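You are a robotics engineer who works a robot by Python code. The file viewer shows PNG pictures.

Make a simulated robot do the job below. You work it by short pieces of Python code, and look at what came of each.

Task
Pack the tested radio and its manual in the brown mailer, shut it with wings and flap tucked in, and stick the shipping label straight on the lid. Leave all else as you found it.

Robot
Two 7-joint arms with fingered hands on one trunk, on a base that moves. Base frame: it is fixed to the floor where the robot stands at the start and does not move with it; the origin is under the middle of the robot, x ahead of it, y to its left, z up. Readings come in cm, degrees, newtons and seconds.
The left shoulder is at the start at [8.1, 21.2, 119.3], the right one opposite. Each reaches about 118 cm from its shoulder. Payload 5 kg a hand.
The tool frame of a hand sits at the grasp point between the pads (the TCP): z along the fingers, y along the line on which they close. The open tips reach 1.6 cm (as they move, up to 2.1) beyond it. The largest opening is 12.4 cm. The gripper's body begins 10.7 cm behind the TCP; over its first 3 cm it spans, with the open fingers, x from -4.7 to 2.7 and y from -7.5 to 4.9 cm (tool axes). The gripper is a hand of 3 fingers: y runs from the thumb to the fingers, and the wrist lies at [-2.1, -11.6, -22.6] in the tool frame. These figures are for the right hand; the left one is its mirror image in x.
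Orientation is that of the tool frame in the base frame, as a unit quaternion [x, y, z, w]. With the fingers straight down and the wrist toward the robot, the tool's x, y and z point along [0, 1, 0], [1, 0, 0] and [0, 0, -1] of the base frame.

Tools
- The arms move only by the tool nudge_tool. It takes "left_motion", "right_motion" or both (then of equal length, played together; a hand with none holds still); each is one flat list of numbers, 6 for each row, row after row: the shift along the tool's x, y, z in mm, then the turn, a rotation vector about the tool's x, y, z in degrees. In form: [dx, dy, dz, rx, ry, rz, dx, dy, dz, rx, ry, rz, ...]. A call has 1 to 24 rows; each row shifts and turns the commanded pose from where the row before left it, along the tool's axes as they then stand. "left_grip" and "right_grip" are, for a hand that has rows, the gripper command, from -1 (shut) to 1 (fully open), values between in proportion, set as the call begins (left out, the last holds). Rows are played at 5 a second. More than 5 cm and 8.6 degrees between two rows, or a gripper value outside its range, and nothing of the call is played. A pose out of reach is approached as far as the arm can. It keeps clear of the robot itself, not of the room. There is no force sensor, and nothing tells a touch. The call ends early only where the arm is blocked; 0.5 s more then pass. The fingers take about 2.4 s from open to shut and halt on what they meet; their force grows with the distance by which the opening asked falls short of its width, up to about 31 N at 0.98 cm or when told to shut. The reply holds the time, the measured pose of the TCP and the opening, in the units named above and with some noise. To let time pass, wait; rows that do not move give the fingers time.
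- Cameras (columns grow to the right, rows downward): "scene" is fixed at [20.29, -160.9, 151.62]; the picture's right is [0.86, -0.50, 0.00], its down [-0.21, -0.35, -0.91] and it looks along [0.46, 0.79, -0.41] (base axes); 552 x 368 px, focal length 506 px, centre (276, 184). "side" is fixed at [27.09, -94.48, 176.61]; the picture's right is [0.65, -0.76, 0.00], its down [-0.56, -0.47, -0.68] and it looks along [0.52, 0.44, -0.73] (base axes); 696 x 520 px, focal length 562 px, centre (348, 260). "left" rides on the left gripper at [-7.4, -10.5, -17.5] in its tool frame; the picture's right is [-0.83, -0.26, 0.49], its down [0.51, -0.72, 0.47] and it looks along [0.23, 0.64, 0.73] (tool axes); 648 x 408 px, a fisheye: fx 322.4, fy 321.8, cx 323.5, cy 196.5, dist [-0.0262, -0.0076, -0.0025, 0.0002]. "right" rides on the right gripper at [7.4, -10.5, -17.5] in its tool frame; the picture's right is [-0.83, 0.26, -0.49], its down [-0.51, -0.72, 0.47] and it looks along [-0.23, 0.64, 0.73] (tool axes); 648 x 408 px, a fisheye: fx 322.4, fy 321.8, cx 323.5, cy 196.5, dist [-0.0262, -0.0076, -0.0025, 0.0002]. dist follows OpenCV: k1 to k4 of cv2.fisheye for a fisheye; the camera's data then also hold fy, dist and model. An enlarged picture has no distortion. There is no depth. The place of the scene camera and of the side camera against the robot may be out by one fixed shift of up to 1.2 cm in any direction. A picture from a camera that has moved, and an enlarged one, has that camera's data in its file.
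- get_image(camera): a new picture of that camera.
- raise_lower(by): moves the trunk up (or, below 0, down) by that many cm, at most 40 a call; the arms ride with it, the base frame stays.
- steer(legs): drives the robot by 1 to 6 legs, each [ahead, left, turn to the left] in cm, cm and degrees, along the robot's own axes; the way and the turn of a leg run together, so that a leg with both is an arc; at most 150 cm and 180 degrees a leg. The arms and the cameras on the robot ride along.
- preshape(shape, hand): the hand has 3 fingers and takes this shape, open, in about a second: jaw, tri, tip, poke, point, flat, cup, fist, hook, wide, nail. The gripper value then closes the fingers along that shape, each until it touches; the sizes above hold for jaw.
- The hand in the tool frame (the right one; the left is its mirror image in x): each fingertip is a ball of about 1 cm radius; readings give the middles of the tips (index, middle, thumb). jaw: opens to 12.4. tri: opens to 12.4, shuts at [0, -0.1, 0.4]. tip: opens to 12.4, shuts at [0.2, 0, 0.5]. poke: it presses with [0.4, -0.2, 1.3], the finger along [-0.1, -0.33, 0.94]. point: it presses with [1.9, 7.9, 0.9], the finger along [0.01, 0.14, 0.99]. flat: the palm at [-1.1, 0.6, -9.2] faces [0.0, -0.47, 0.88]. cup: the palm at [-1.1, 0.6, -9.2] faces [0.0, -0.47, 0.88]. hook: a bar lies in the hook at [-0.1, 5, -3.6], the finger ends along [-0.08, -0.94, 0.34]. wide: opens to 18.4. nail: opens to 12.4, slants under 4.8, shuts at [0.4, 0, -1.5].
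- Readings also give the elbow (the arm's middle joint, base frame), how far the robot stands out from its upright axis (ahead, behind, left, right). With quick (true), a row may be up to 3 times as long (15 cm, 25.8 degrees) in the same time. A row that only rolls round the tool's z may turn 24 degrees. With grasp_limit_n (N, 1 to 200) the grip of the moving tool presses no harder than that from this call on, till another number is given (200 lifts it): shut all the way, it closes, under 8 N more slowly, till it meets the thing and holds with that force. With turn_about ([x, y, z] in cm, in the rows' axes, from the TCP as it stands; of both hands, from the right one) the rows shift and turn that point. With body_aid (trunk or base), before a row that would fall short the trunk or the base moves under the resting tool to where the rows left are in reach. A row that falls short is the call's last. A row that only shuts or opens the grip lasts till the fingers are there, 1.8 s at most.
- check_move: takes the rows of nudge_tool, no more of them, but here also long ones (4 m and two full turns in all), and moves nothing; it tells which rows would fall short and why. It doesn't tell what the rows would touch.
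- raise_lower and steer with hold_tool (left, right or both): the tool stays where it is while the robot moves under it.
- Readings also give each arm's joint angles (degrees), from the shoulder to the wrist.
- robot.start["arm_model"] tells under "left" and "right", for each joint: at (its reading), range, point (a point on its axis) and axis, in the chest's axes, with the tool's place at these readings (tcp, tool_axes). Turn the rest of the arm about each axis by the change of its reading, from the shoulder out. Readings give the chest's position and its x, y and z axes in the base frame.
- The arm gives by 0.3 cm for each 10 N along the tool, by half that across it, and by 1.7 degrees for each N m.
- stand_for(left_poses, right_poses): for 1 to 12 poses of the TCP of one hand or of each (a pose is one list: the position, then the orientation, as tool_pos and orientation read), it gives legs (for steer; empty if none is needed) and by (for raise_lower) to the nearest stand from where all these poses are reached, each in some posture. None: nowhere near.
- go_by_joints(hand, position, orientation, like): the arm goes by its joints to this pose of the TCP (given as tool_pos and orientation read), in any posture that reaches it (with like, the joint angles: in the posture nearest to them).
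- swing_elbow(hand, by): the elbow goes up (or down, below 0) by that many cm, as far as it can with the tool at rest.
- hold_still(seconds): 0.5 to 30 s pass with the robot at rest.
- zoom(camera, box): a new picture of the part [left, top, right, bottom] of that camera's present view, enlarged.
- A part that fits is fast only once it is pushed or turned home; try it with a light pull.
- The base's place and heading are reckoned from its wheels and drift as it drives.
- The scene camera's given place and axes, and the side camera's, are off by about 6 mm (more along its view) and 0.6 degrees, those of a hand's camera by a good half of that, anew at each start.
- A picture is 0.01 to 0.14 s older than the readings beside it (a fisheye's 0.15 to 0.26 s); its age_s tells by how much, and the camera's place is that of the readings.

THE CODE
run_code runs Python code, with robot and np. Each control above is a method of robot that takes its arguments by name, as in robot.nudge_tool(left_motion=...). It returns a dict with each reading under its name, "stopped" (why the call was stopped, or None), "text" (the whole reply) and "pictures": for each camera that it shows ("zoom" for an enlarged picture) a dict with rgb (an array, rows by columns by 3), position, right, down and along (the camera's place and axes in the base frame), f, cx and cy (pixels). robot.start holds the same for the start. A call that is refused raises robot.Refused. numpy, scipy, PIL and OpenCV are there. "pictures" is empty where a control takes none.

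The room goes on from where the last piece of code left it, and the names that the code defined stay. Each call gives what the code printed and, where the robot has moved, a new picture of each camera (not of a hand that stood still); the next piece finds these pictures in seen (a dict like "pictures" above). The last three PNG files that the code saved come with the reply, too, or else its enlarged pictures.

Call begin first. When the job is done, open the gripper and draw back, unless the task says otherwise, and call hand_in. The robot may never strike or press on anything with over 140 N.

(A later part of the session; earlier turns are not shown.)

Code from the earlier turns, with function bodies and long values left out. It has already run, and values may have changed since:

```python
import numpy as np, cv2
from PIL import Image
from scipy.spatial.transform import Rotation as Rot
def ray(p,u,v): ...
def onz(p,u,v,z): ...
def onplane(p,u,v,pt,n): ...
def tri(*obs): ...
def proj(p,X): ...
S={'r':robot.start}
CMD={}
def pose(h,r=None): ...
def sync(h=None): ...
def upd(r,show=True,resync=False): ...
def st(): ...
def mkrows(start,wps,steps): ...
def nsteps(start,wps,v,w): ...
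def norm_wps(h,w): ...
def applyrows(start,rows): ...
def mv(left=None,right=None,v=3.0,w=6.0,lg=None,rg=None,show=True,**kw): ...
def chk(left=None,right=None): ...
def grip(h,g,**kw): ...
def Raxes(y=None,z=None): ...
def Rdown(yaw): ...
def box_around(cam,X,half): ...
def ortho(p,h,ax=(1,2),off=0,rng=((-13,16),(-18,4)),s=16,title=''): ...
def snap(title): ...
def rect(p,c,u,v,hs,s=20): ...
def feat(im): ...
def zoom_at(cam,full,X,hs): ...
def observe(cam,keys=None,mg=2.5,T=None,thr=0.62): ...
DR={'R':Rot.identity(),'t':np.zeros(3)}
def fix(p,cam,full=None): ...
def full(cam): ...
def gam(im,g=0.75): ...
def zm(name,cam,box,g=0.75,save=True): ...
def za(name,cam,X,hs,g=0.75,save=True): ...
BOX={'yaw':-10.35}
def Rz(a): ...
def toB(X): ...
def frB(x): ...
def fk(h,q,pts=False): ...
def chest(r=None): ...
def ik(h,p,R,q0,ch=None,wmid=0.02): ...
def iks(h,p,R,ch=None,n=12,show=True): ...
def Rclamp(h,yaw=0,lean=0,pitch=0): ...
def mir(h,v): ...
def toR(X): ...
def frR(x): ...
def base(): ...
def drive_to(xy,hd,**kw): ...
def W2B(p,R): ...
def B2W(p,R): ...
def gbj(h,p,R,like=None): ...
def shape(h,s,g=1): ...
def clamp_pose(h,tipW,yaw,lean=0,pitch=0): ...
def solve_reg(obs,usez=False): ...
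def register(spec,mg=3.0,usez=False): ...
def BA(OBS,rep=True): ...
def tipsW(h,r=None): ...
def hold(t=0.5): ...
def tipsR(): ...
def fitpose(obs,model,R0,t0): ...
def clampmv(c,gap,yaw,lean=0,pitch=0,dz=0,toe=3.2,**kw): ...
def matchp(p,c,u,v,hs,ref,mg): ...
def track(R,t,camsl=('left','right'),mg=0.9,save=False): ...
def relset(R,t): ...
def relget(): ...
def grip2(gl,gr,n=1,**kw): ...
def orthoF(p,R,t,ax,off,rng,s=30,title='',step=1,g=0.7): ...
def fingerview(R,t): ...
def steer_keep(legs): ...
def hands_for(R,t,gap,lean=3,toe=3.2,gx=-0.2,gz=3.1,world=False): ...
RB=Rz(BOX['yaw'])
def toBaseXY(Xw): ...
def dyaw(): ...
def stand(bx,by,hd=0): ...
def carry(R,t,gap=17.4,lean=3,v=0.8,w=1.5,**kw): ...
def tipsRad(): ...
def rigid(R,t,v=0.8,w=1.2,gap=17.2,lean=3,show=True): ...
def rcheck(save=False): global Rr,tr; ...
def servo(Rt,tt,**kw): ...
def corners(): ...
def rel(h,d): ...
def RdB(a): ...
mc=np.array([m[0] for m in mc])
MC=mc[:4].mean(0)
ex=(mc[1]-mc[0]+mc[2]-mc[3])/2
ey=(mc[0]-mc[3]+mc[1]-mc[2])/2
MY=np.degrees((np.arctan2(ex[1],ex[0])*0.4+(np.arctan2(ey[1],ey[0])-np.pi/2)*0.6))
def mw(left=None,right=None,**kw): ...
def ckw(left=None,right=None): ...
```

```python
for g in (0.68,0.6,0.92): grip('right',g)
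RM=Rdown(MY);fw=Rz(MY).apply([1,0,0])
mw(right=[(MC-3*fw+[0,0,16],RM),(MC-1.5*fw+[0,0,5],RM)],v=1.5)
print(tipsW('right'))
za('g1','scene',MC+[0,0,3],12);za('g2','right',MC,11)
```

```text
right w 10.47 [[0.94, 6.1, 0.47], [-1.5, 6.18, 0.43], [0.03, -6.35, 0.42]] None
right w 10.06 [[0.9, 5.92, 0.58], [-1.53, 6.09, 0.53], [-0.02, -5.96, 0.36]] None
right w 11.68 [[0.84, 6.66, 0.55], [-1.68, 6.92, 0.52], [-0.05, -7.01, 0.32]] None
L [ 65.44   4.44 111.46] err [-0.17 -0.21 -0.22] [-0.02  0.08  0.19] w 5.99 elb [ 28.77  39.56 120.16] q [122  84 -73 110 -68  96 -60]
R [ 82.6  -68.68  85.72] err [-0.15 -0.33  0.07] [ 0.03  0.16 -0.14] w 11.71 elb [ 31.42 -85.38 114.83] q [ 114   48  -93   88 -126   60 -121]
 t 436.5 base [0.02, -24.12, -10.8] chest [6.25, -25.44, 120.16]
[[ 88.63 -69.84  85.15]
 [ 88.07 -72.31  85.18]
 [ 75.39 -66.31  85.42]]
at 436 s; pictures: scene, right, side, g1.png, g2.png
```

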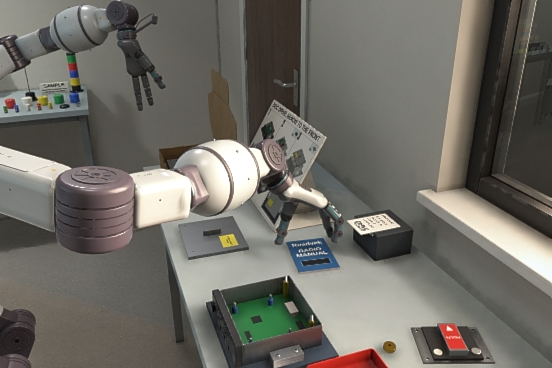

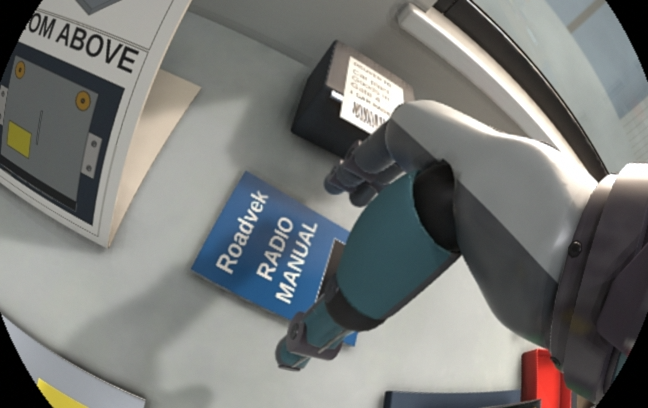

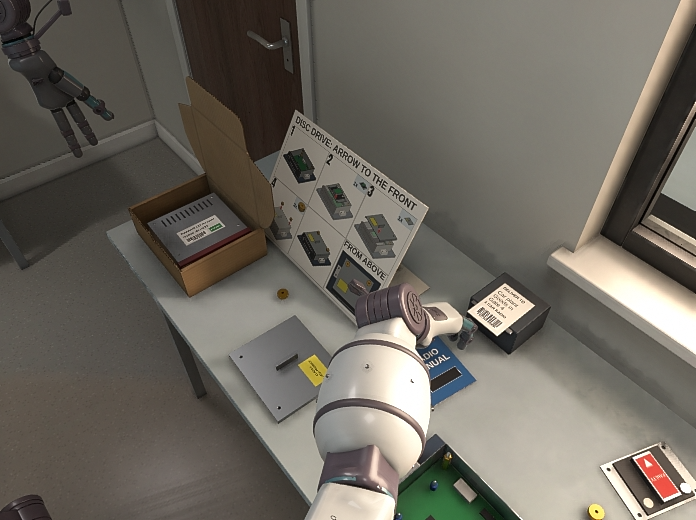

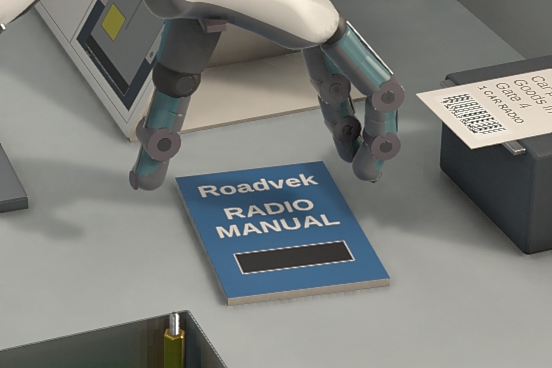

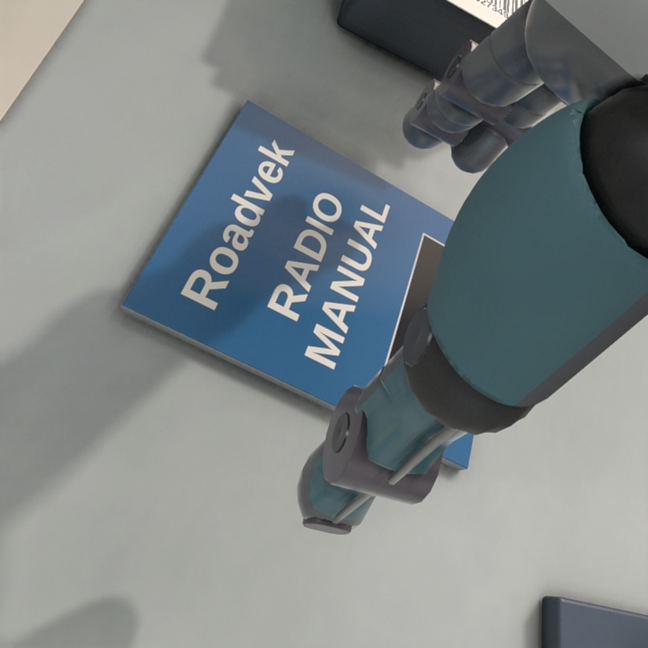

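```python
lf=Rz(MY).apply([0,1,0])
G=np.r_[(MC+0.45*lf+0.1*fw)[:2],0]
RM2=RM*Rot.from_euler('x',-0.5,degrees=True)
mw(right=(G+[0,0,82.6],RM2),v=0.7,rg=0.97,show=False);print(tipsW('right'))
def zr(h='right'):
    p,R=pose(h);print('cmd z %.2f meas %.2f'%(CMD[h][0][2],p[2]),'rot',np.degrees((CMD[h][1].inv()*R).as_rotvec()),'tipz',tipsW(h)[:,2],S['r'][h+'_fingertips'])
for z in (82.0,81.7,81.45,81.25):
    mw(right=(G+[0,0,z],RM2),v=0.3,show=False);zr()
za('g1','scene',MC+[0,0,2],9);za('g2','right',MC,10)
```

```text
[[ 90.67 -69.98  82.31]
 [ 89.94 -72.39  82.14]
 [ 77.04 -66.28  82.3 ]]
cmd z 82.00 meas 81.97 rot [ 0.29 -0.29  0.14] tipz [81.66 81.49 81.64] [[0.86, 7.0, 0.33], [-1.65, 7.08, 0.51], [0.01, -7.1, 0.3]]
cmd z 81.70 meas 81.73 rot [ 0.31 -0.13  0.14] tipz [81.42 81.25 81.41] [[0.86, 7.0, 0.33], [-1.65, 7.08, 0.51], [0.01, -7.1, 0.3]]
cmd z 81.45 meas 81.61 rot [ 0.31 -0.13  0.14] tipz [81.3  81.13 81.29] [[0.86, 7.0, 0.33], [-1.65, 7.08, 0.51], [0.01, -7.1, 0.3]]
cmd z 81.25 meas 81.59 rot [ 0.22 -0.2   0.14] tipz [81.29 81.12 81.26] [[0.86, 7.0, 0.33], [-1.65, 7.08, 0.51], [0.01, -7.1, 0.3]]
at 440 s; pictures: scene, right, side, g1.png, g2.png
```

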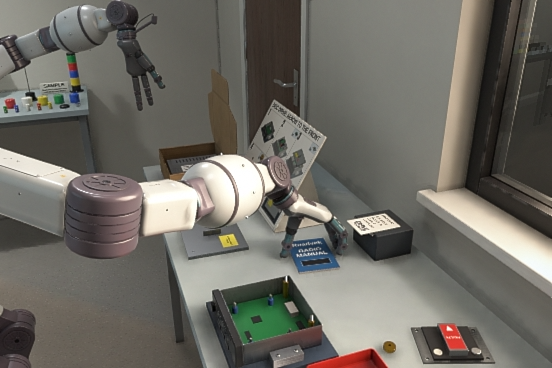

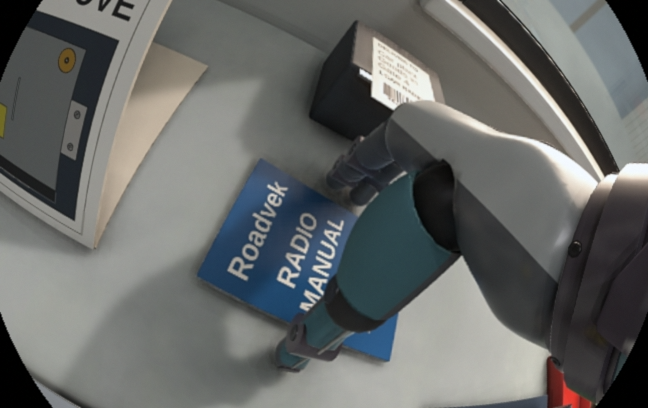

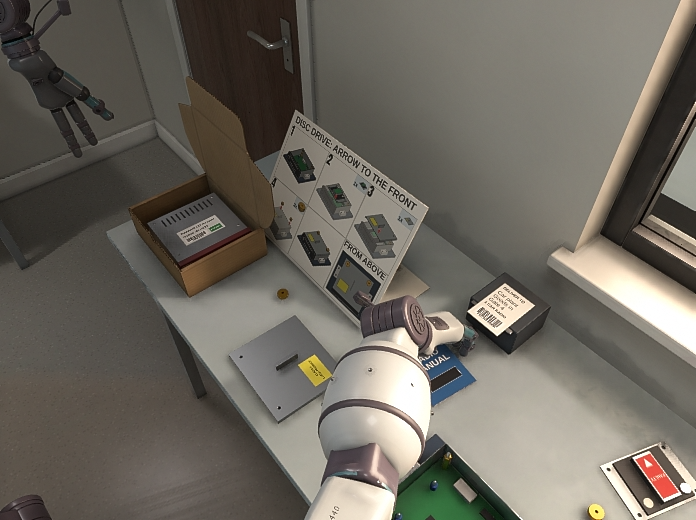

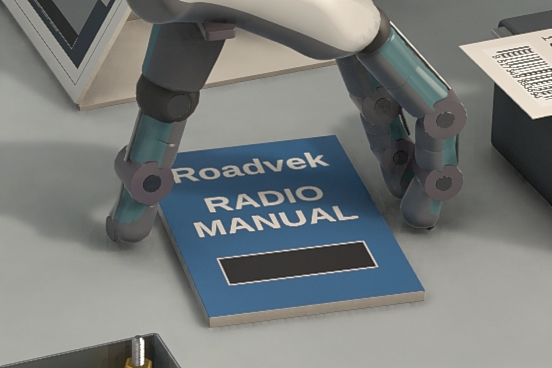

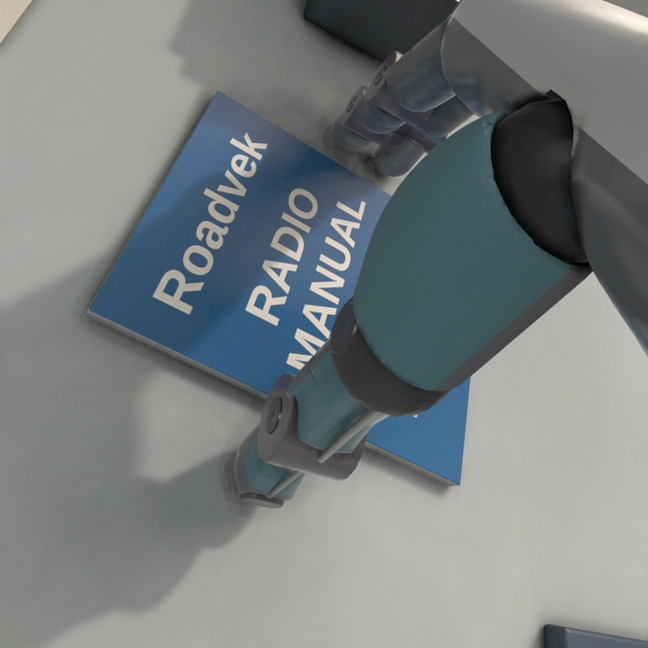

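```python
mw(right=(G+[0,0,81.55],RM2),v=0.3,show=False);zr()
grip('right',0.4,grasp_limit_n=10);hold(1);zr();print(S['r']['right_gripper_width'])
za('g1','scene',MC+[0,0,2],9)
mw(right=(G+[0,0,83.3],RM2),v=0.3,show=False);hold(2);zr();print(S['r']['right_gripper_width'])
za('g3','scene',MC+[0,0,2],9);za('g2','right',MC,10)
```

```text
cmd z 81.55 meas 81.69 rot [ 0.2  -0.36  0.14] tipz [81.39 81.23 81.35] [[0.86, 7.0, 0.33], [-1.65, 7.08, 0.51], [0.01, -7.1, 0.3]]
right w 9.45 [[0.89, 5.67, 0.49], [-1.61, 5.98, 0.44], [0.11, -5.46, 0.45]] None
cmd z 81.55 meas 82.06 rot [ 0.2  -0.36  0.14] tipz [81.58 81.53 81.62] [[0.96, 4.91, 0.5], [-1.42, 5.46, 0.57], [-0.04, -4.77, 0.41]]
8.18
cmd z 83.30 meas 83.37 rot [ 0.31 -0.13  0.14] tipz [82.86 82.87 82.95] [[0.98, 5.3, 0.52], [-1.52, 5.31, 0.52], [0.06, -5.42, 0.4]]
8.82
at 447 s; pictures: scene, right, side, g1.png, g3.png, g2.png
```

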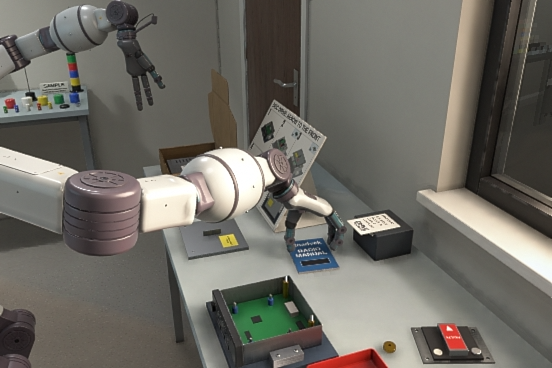

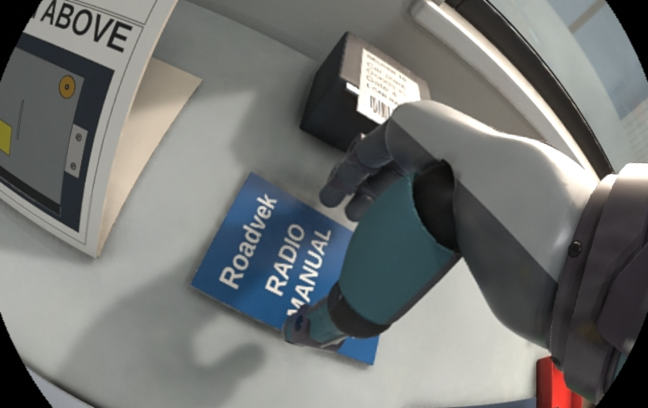

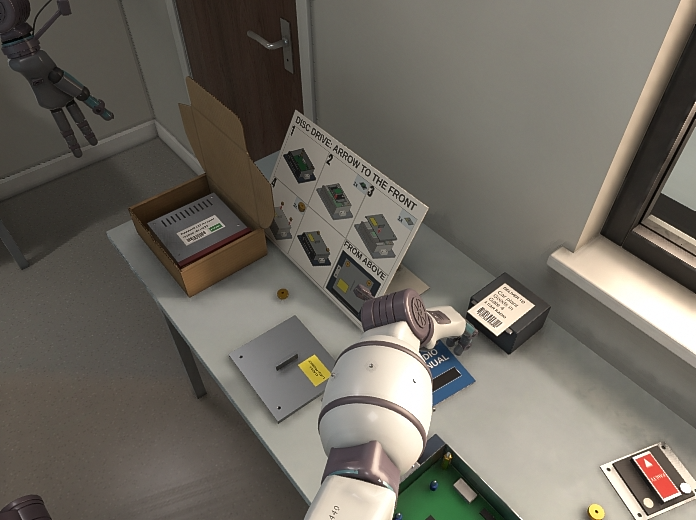

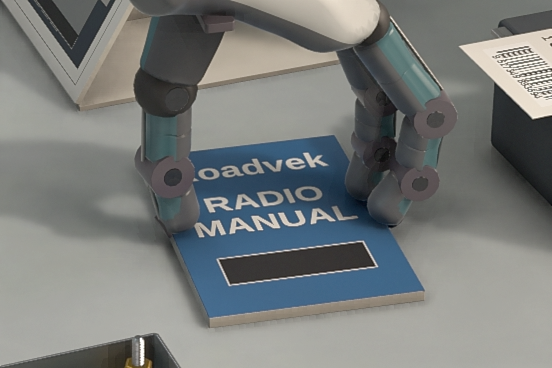

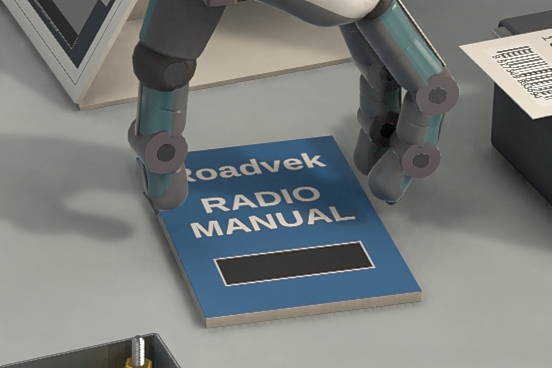

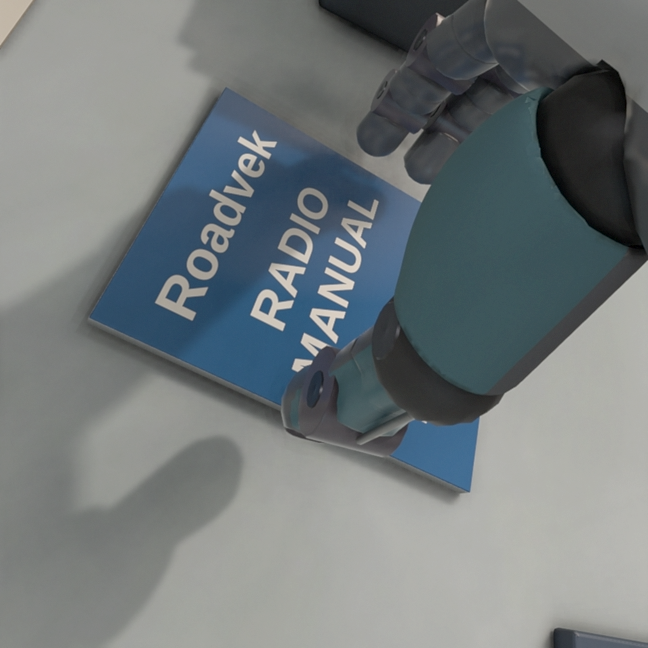

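```python
mc2=[onz(g3,144,150,80.65),onz(g3,332,136,80.65),onz(g3,421,293,80.65),onz(g3,207,318,80.65)]
print(np.array(mc2)-mc[:4])
MC=MC+np.mean((np.array(mc2)-mc[:4])[1:],axis=0)*[1,1,0];print(MC)
G=np.r_[(MC+0.45*lf+0.1*fw)[:2],0]
grip('right',0.9,grasp_limit_n=200)
RM3=RM*Rot.from_euler('y',1.0,degrees=True)
mw(right=(G+[0,0,81.85],RM3),v=0.4,show=False);zr()
grip('right',0.72);zr();print([(t-MC)@fw for t in tipsW('right')])
mw(right=(G+[0,0,81.25],RM3),v=0.2,show=False);zr();print([(t-MC)@fw for t in tipsW('right')])
za('g1','scene',MC+[0,0,2],9);za('g2','right',MC,10)
```

```text
[[ 0.6   0.47  0.02]
 [-0.23 -0.04  0.02]
 [-0.21 -0.08 -0.07]
 [-0.14 -0.03  0.04]]
[ 83.43 -68.7   80.65]
right w 11.61 [[0.87, 6.38, 0.65], [-1.63, 6.75, 0.51], [-0.02, -7.0, 0.25]] None
cmd z 81.85 meas 81.95 rot [ 0.16 -0.04 -0.01] tipz [81.42 81.39 81.72] [[0.97, 6.85, 0.53], [-1.63, 6.75, 0.51], [-0.02, -7.0, 0.25]]
right w 10.62 [[0.91, 6.17, 0.53], [-1.62, 6.24, 0.47], [0.0, -6.29, 0.35]] None
cmd z 81.85 meas 81.98 rot [ 0.06 -0.11  0.15] tipz [81.46 81.48 81.64] [[0.91, 6.17, 0.53], [-1.62, 6.24, 0.47], [0.0, -6.29, 0.35]]
[np.float64(6.230673214918881), np.float64(6.294333887540765), np.float64(-6.231389917413639)]
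cmd z 81.25 meas 81.62 rot [-0.19 -0.15  0.14] tipz [81.16 81.13 81.24] [[0.91, 6.28, 0.49], [-1.59, 6.45, 0.49], [0.05, -6.43, 0.36]]
[np.float64(6.345989562449703), np.float64(6.509743562420297), np.float64(-6.366482207409919)]
at 451 s; pictures: scene, right, side, g1.png, g2.png
```

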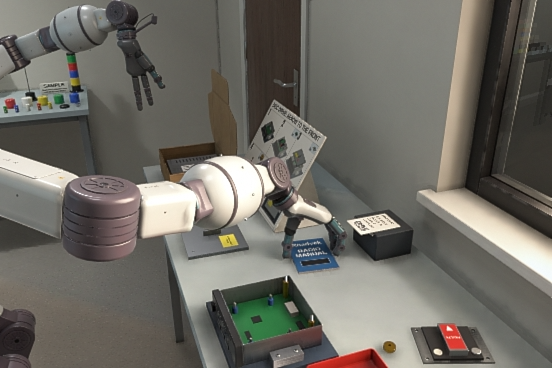

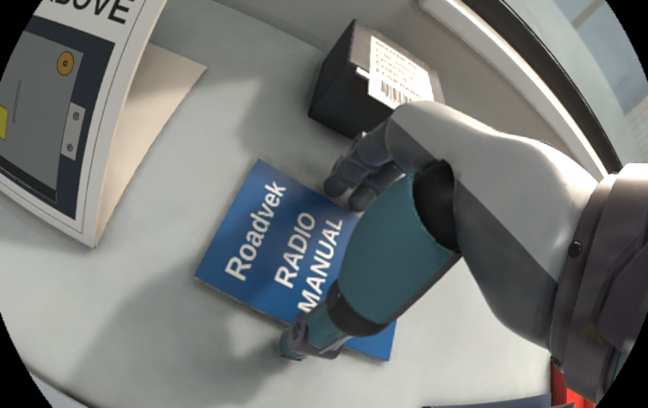

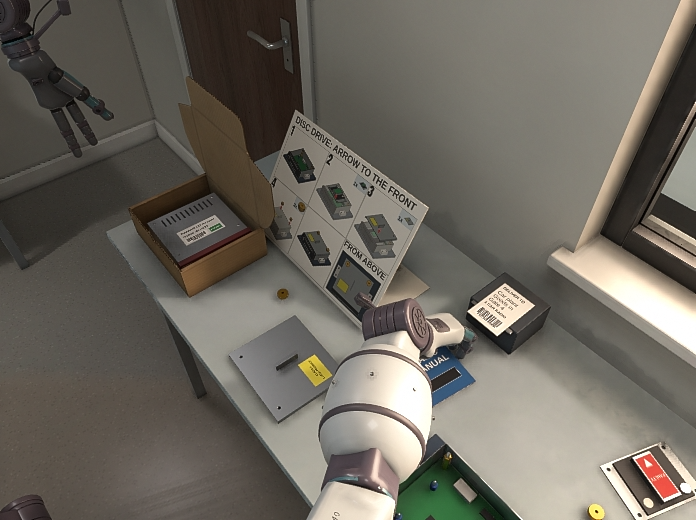

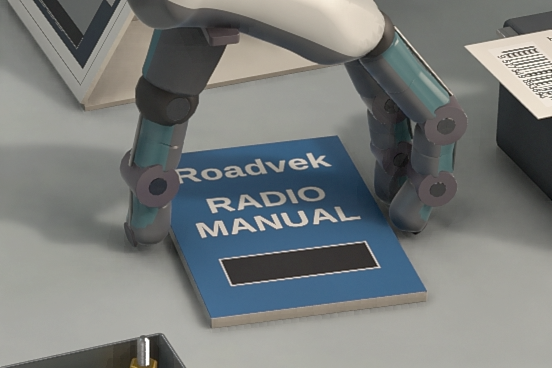

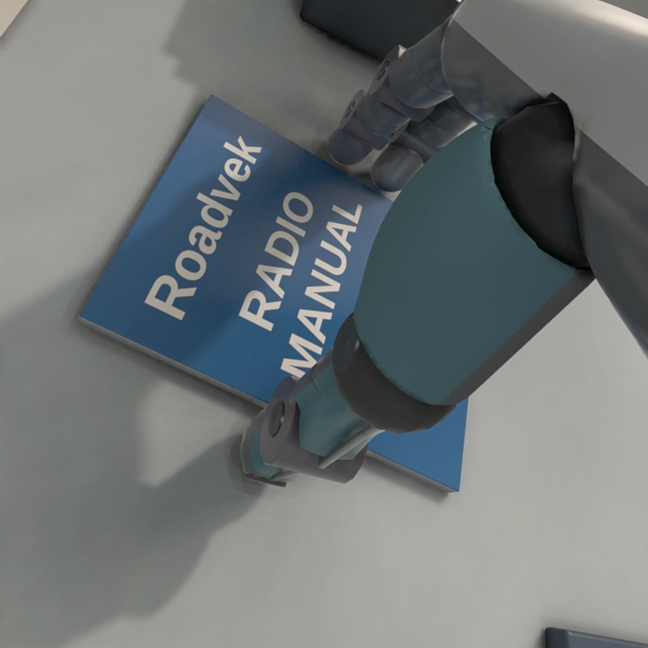

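```python
def tm(): print('   along',np.round([(t-MC)@fw for t in tipsW('right')],2),'w',S['r']['right_gripper_width'])
grip('right',0.55,grasp_limit_n=5);hold(1.5);zr();tm()
for z in (81.6,82.2,83.2):
    mw(right=(G+[0,0,z],RM3),v=0.2,show=False);zr();tm()
hold(2);zr();tm()
za('g1','scene',MC+[0,0,2],9);za('g2','right',MC,10)
```

```text
right w 9.92 [[0.89, 5.78, 0.52], [-1.59, 5.97, 0.48], [0.0, -5.88, 0.42]] None
cmd z 81.25 meas 81.67 rot [-0.19 -0.15  0.14] tipz [81.18 81.24 81.23] [[0.89, 5.78, 0.52], [-1.61, 5.89, 0.43], [0.0, -5.88, 0.42]]
   along [ 5.85  5.96 -5.81] w 9.89
cmd z 81.60 meas 81.79 rot [ 0.06 -0.11  0.15] tipz [81.26 81.33 81.4 ] [[0.94, 5.64, 0.54], [-1.61, 5.89, 0.43], [-0.02, -5.67, 0.4]]
   along [ 5.77  6.01 -5.55] w 9.73
cmd z 82.20 meas 82.42 rot [ 0.15 -0.04  0.15] tipz [81.88 81.85 81.99] [[0.88, 5.74, 0.54], [-1.49, 5.8, 0.53], [-0.01, -5.82, 0.45]]
   along [ 5.7   5.75 -5.87] w 9.77
cmd z 83.20 meas 83.40 rot [ 0.06 -0.11  0.15] tipz [82.87 82.84 82.96] [[0.88, 5.74, 0.54], [-1.49, 5.8, 0.53], [-0.01, -5.82, 0.45]]
   along [ 5.76  5.82 -5.8 ] w 9.86
cmd z 83.20 meas 83.38 rot [ 0.15 -0.04  0.15] tipz [82.84 82.81 82.95] [[0.88, 5.74, 0.54], [-1.49, 5.8, 0.53], [-0.01, -5.82, 0.45]]
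   along [ 5.76  5.81 -5.81] w 9.86
at 458 s; pictures: scene, right, side, g1.png, g2.png
```

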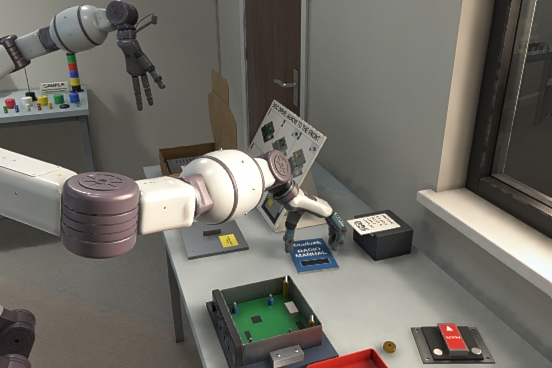

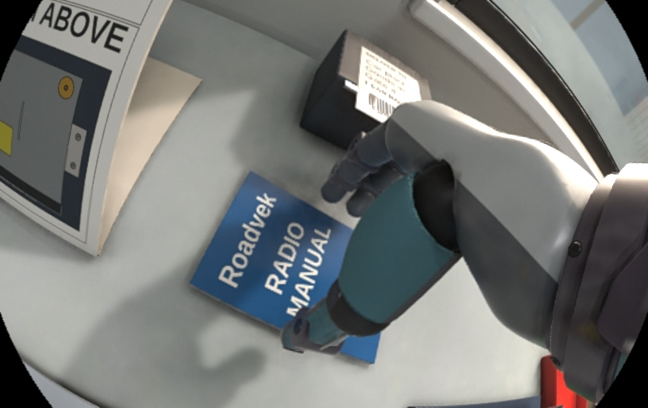

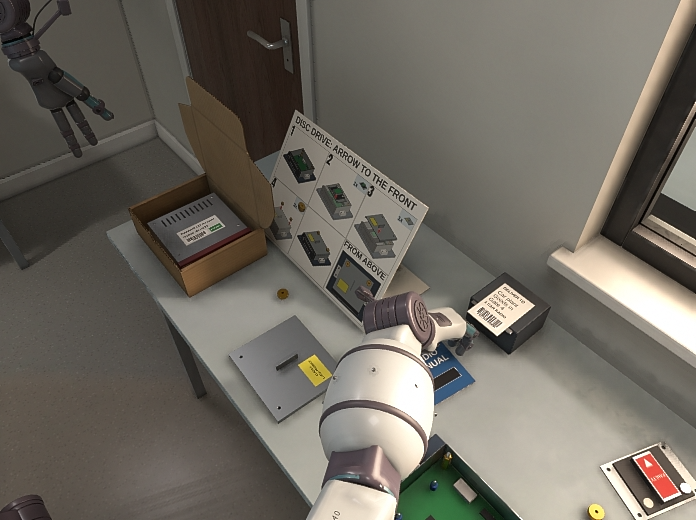

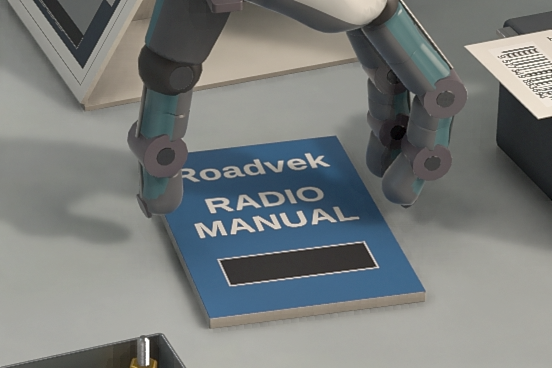

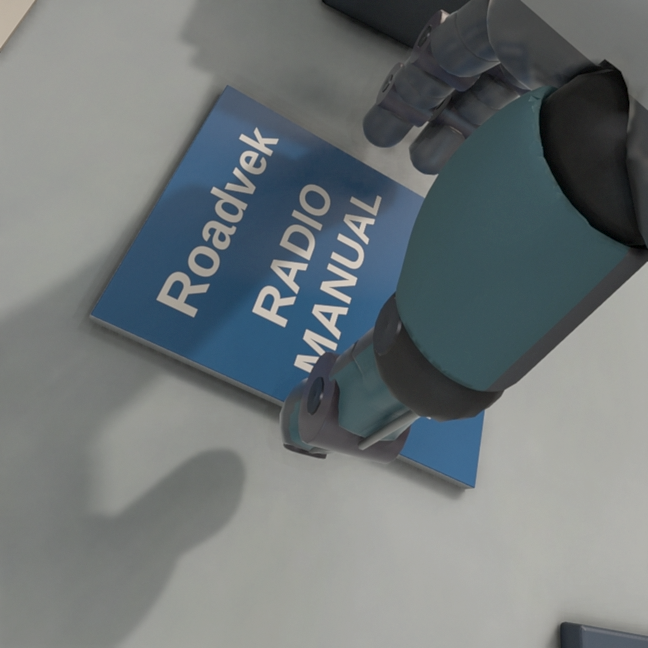

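```python
mw(right=(MC-12*fw-14*lf+[0,0,20],RM),v=1.5,rg=1,grasp_limit_n=200)
za('g2','right',frB([10,-56,0]),22,save=False);za('g1','scene',frB([12,-57,0]),20,save=False)
zt=-0.07
Image.fromarray(np.vstack([orthoF(g2,RB,BOX['o'],(0,1),0.5,((-10,40),(-72,-42)),s=22,step=2),orthoF(g1,RB,BOX['o'],(0,1),0.5,((-10,40),(-72,-42)),s=22,step=2)])).save('lane.png')
```

```text
L [ 65.41   4.56 111.43] err [-0.2  -0.09 -0.25] [-0.13 -0.01  0.25] w 5.99 elb [ 28.97  39.91 120.58] q [121  84 -73 110 -68  96 -60]
R [ 68.12 -78.61 100.66] err [-0.05 -0.25  0.01] [-0.03 -0.16 -0.24] w 11.66 elb [ 15.21 -93.16 120.44] q [ 122   70  -87  106 -115   68 -131]
 t 462.4 base [0.01, -24.11, -10.8] chest [6.18, -25.44, 120.38]
at 463 s; pictures: scene, right, side, lane.png
```

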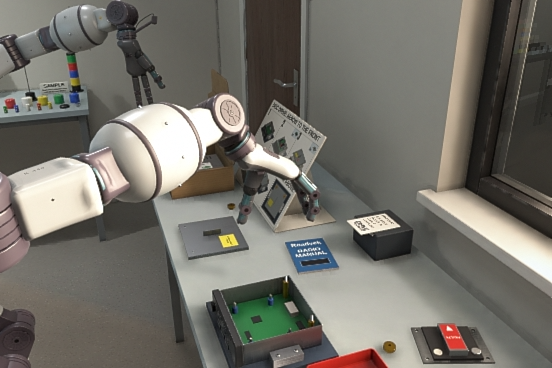

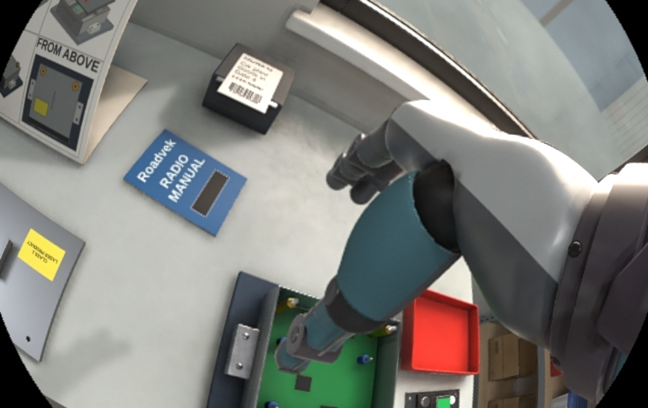

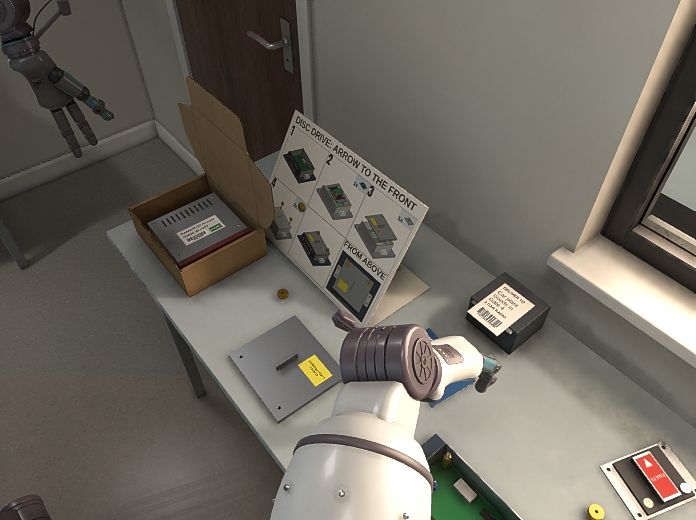

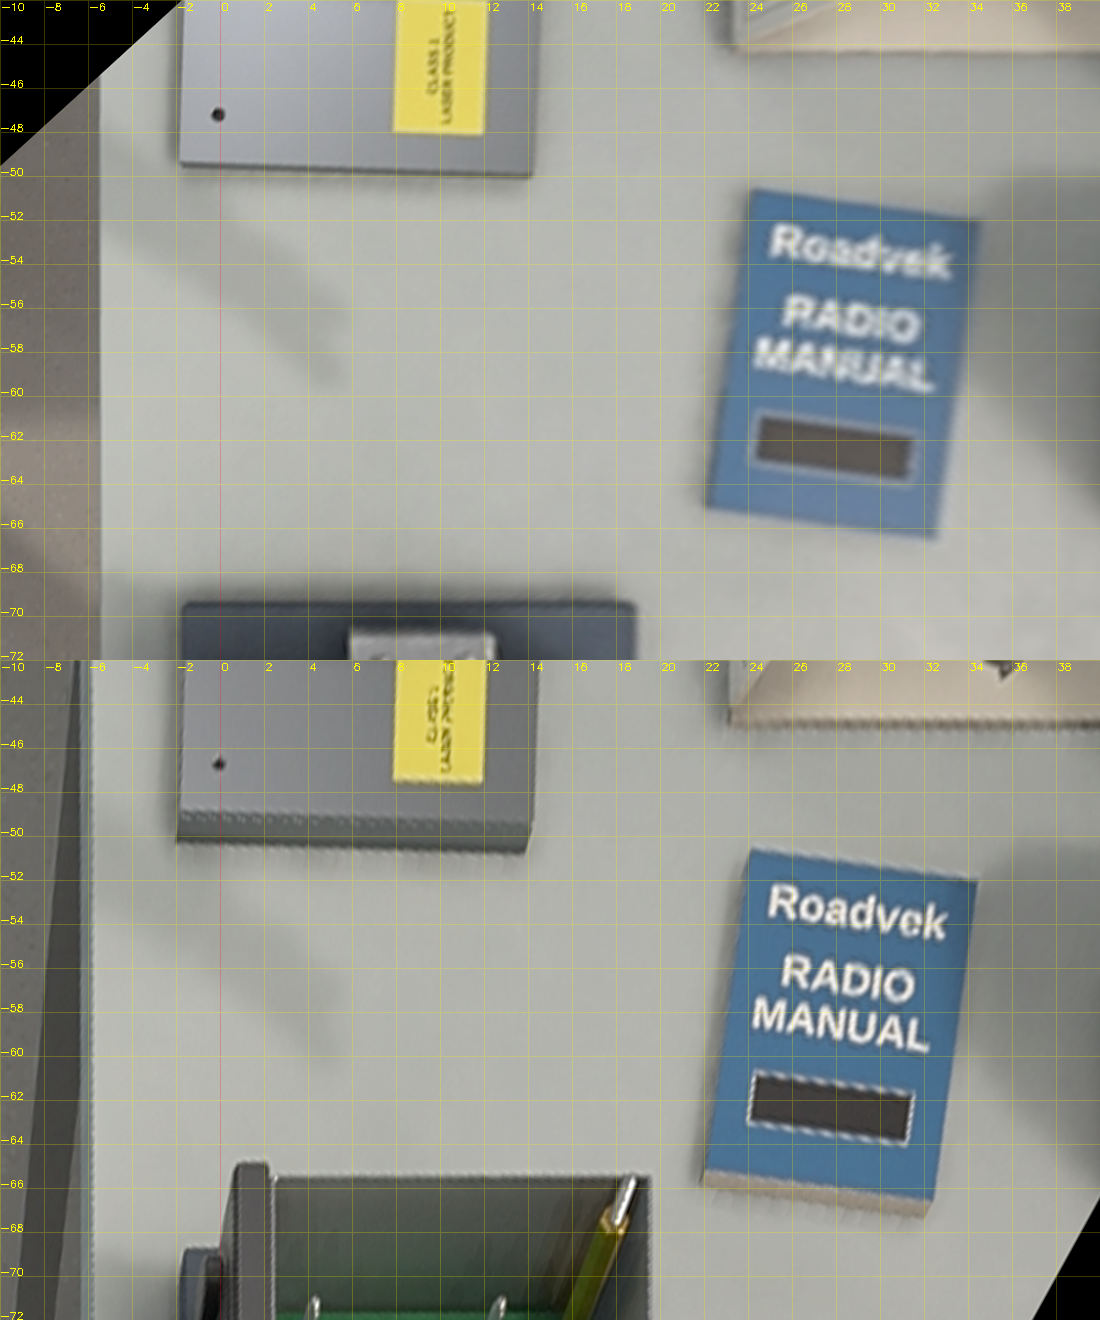

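```python
print(ckw(right=[(frB([29.5,-58.5,1.8]),RdB(-8)),(frB([-2.5,-59.6,1.8]),RdB(0))])['text'][:0])
grip('right',-0.5)
G0=np.r_[(MC+1.3*fw+0.4*lf)[:2],0]
mw(right=[(G0+[0,0,88],RM),(G0+[0,0,82.7],RM)],v=1.2,show=False);zr()
for z in (82.3,82.05,81.85):
    mw(right=(G0+[0,0,z],RM),v=0.3,show=False);zr()
ZM=81.85-80.2
mw(right=(frB([24,-59.3,ZM]),RdB(0)),v=0.5,w=1.0);zr()
def manview(x,y=-59.6,cam='scene'):
    za('g1',cam,frB([x,y,0]),14,save=False)
    return orthoF(g1,RB,BOX['o'],(0,1),0.45,((x-12,x+12),(y-12,y+12)),s=22,step=2)
Image.fromarray(np.hstack([manview(23),manview(23,cam='right')])).save('lane.png')
```

```text
every row is in reach
right fingertips at the last pose, as now bent (base frame): [[60.5, -65.0, 81.8], [60.1, -67.4, 81.7], [46.2, -63.3, 82.0]]

right w 3.2 [[0.88, 2.3, 0.37], [-1.48, 2.49, 0.54], [0.0, -2.45, 0.32]] None
cmd z 82.70 meas 82.85 rot [0.   0.   0.14] tipz [82.26 82.31 82.57] [[0.93, 2.48, 0.59], [-1.48, 2.49, 0.54], [-0.04, -2.51, 0.28]]
cmd z 82.30 meas 82.39 rot [-0.07  0.09  0.14] tipz [81.8  81.85 82.11] [[0.93, 2.48, 0.59], [-1.48, 2.49, 0.54], [-0.04, -2.51, 0.28]]
cmd z 82.05 meas 82.21 rot [-0.07  0.09  0.14] tipz [81.62 81.67 81.93] [[0.93, 2.48, 0.59], [-1.48, 2.49, 0.54], [-0.04, -2.51, 0.28]]
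cmd z 81.85 meas 82.20 rot [-0.07  0.09  0.14] tipz [81.61 81.66 81.92] [[0.93, 2.48, 0.59], [-1.48, 2.49, 0.54], [-0.04, -2.51, 0.28]]
L [ 65.36   4.56 111.46] err [-0.25 -0.09 -0.22] [-0.13 -0.07  0.15] w 5.99 elb [ 28.95  39.74 120.44] q [122  84 -73 110 -68  96 -60]
R [ 79.49 -69.22  82.23] err [-0.11 -0.51  0.38] [-0.03 -0.32 -0.14] w 3.12 elb [ 28.2  -87.6  113.59] q [ 111   52  -94   92 -126   52 -127]
 t 477.2 base [0.01, -24.11, -10.8] chest [6.06, -25.46, 120.08]
cmd z 81.85 meas 82.23 rot [-0.32  0.03  0.14] tipz [81.75 81.7  81.87] [[0.95, 2.59, 0.5], [-1.48, 2.49, 0.54], [0.03, -2.63, 0.35]]
at 477 s; pictures: scene, right, side, lane.png
```

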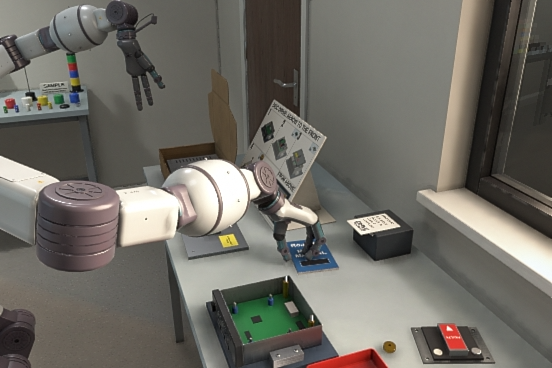

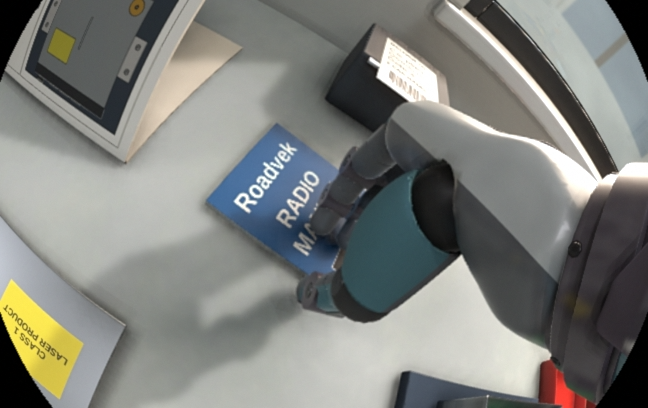

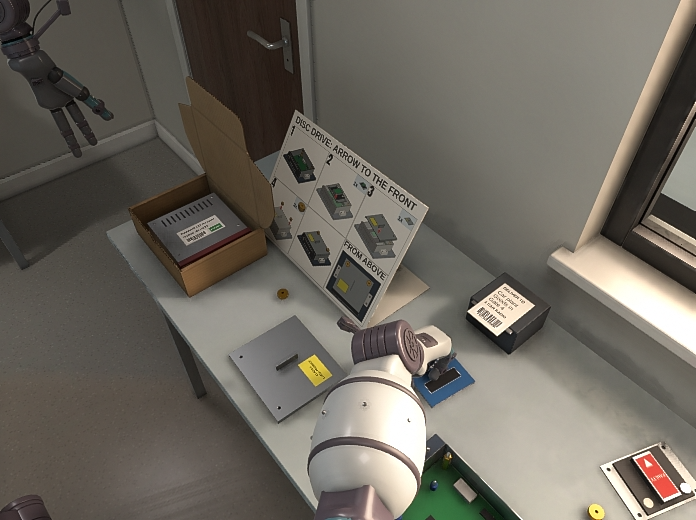

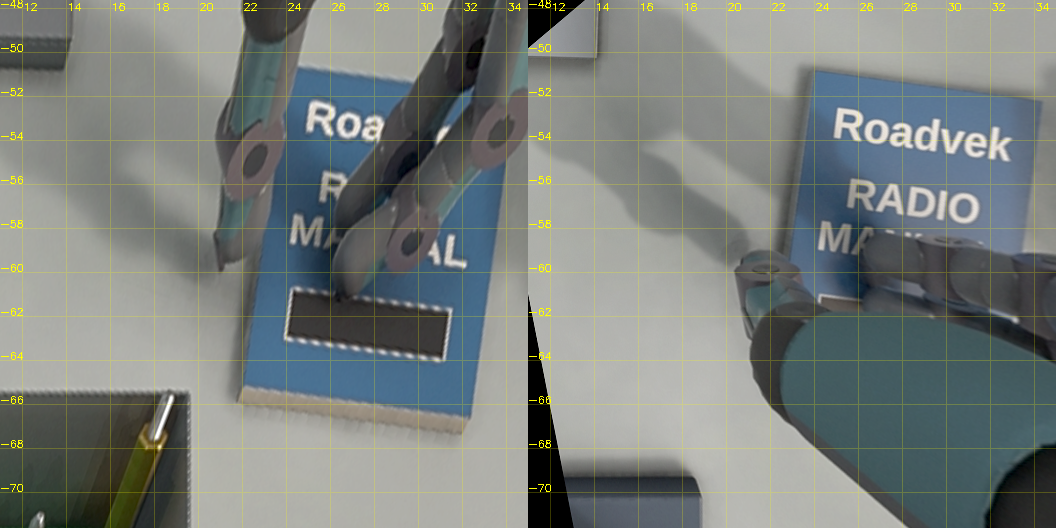

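```python
mw(right=(frB([24,-59.3,4]),RdB(0)),v=0.5,show=False)
MC=frB([28.15,-58.6,0.45]);MY=BOX['yaw']-8;RM=Rdown(MY)
G=np.r_[(MC+0.65*lf+0.15*fw)[:2],0]
mw(right=(G+[0,0,84],RM),v=0.8,rg=0.88,show=False);hold(1.5)
mw(right=(G+[0,0,81.9],RM),v=0.4,show=False)
grip('right',0.68);tm()
mw(right=(G+[0,0,81.45],RM),v=0.2,show=False);zr();tm()
ZM=81.45-80.2
mw(right=(frB([23,-59.0,ZM]),RdB(-1)),v=0.4,w=0.7);zr()
Image.fromarray(np.hstack([manview(23),manview(23,cam='right')])).save('lane.png')
```

```text
right w 10.62 [[0.82, 6.37, 0.59], [-1.65, 6.03, 0.36], [0.02, -5.88, 0.39]] None
   along [ 6.43  6.1  -5.81] w 10.62
cmd z 81.45 meas 81.58 rot [ 0.12  0.23 -0.11] tipz [81.01 81.05 81.27] [[0.77, 6.22, 0.56], [-1.54, 6.06, 0.51], [-0.03, -6.31, 0.32]]
   along [ 6.45  6.3  -6.08] w 10.28
L [ 65.4    4.55 111.45] err [-0.21 -0.1  -0.23] [-0.13 -0.01  0.25] w 5.99 elb [ 28.72  39.99 120.34] q [122  84 -73 110 -68  96 -60]
R [ 78.56 -68.65  81.63] err [-0.11 -0.41  0.18] [ 0.23 -0.1  -0.19] w 10.22 elb [ 28.05 -87.53 113.38] q [ 111   53  -94   94 -127   53 -124]
 t 489.5 base [0.01, -24.11, -10.8] chest [6.1, -25.46, 120.2]
cmd z 81.45 meas 81.63 rot [-0.06  0.25  0.19] tipz [81.08 81.1  81.3 ] [[0.77, 6.22, 0.56], [-1.59, 6.22, 0.53], [-0.03, -6.31, 0.32]]
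at 490 s; pictures: scene, right, side, lane.png
```

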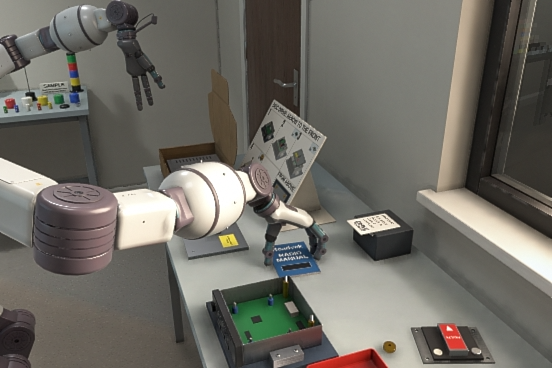

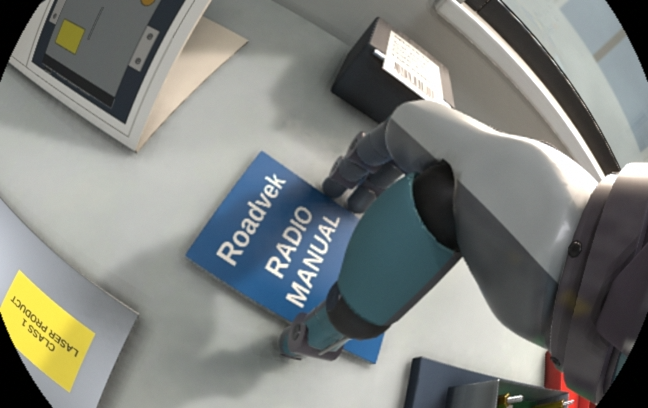

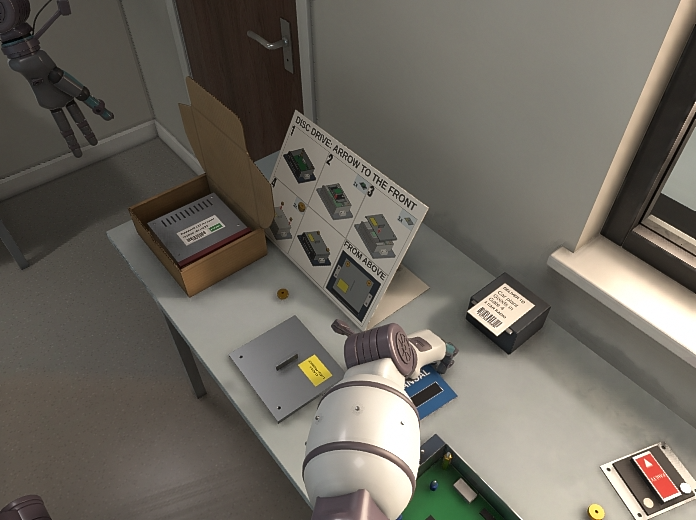

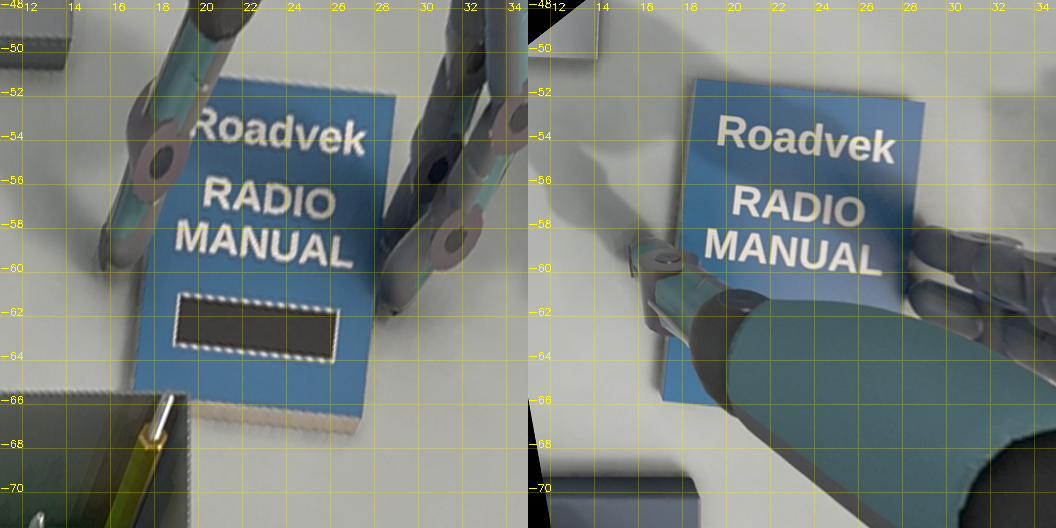

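```python
mw(right=(frB([19.5,-59.3,ZM]),RdB(4)),v=0.4,w=0.7,show=False);zr()
im1=manview(19,cam='right')
mw(right=(frB([13,-59.5,ZM]),RdB(3)),v=0.5,w=0.7,show=False);zr()
Image.fromarray(np.hstack([im1,manview(13,cam='right')])).save('lane.png')
```

```text
cmd z 81.45 meas 81.69 rot [ 0.15 -0.17  0.07] tipz [81.15 81.15 81.39] [[0.86, 6.14, 0.52], [-1.59, 6.22, 0.53], [-0.03, -6.31, 0.32]]
cmd z 81.45 meas 81.66 rot [ 0.08 -0.09  0.04] tipz [81.17 81.12 81.35] [[0.91, 6.14, 0.48], [-1.59, 6.22, 0.53], [-0.03, -6.31, 0.32]]
at 495 s; pictures: scene, right, side, lane.png
```

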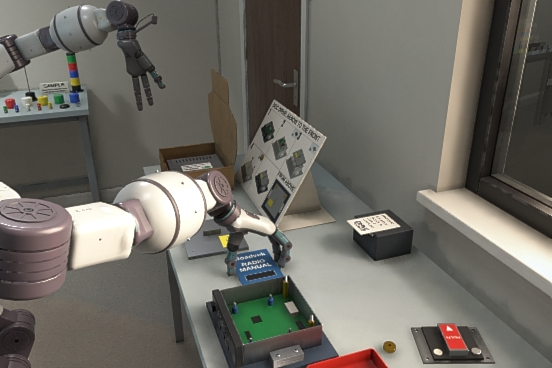

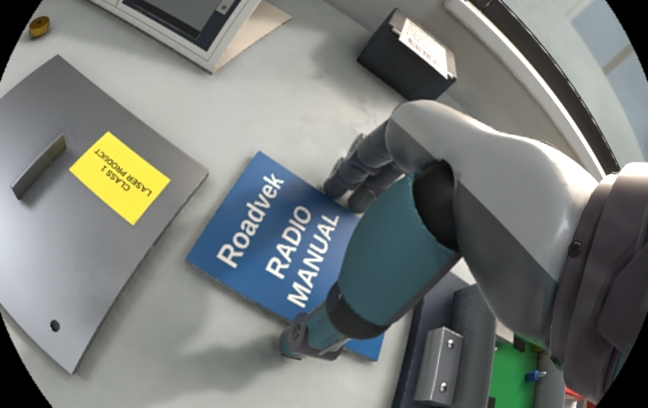

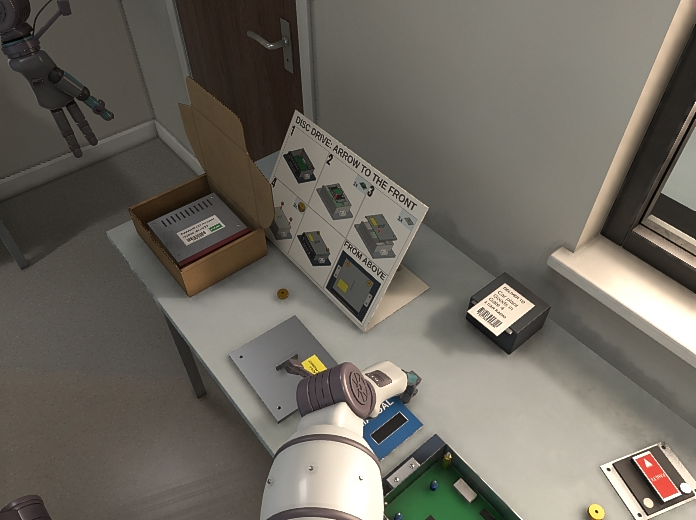

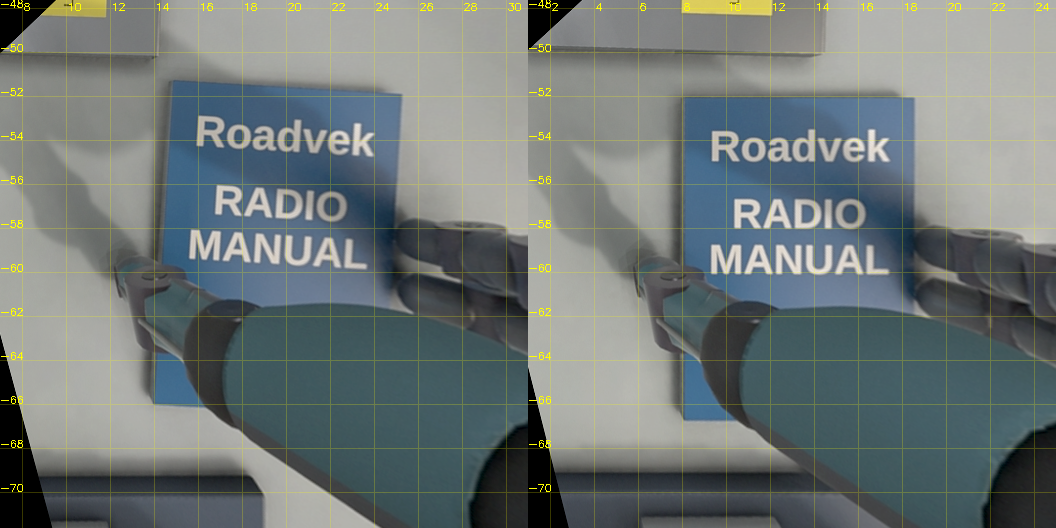

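```python
mw(right=(frB([5,-59.5,ZM]),RdB(2)),v=0.6,w=0.7,show=False);zr()
im1=manview(5,cam='right')
mw(right=(frB([-2.5,-59.5,ZM]),RdB(2)),v=0.5,w=0.7);zr()
Image.fromarray(np.hstack([im1,manview(-2,cam='right')])).save('lane.png')
```

```text
cmd z 81.45 meas 81.63 rot [-0.09 -0.07 -0.06] tipz [81.17 81.11 81.3 ] [[0.82, 6.2, 0.47], [-1.59, 6.22, 0.53], [-0.03, -6.31, 0.32]]
L [ 65.39   4.56 111.45] err [-0.22 -0.09 -0.23] [-0.03 -0.02  0.25] w 5.99 elb [ 29.26  39.71 120.44] q [122  84 -73 110 -68  96 -60]
R [ 53.59 -64.61  81.86] err [ 0.11 -0.42  0.41] [ 0.15 -0.17 -0.02] w 10.25 elb [ 10.2  -94.26 114.73] q [ 106   76  -96  131 -141   59 -111]
 t 501.6 base [0.01, -24.11, -10.8] chest [6.14, -25.36, 120.0]
cmd z 81.45 meas 81.86 rot [-0.15  0.17  0.02] tipz [81.41 81.34 81.52] [[0.82, 6.2, 0.47], [-1.59, 6.22, 0.53], [-0.03, -6.31, 0.32]]
at 502 s; pictures: scene, right, side, lane.png
```

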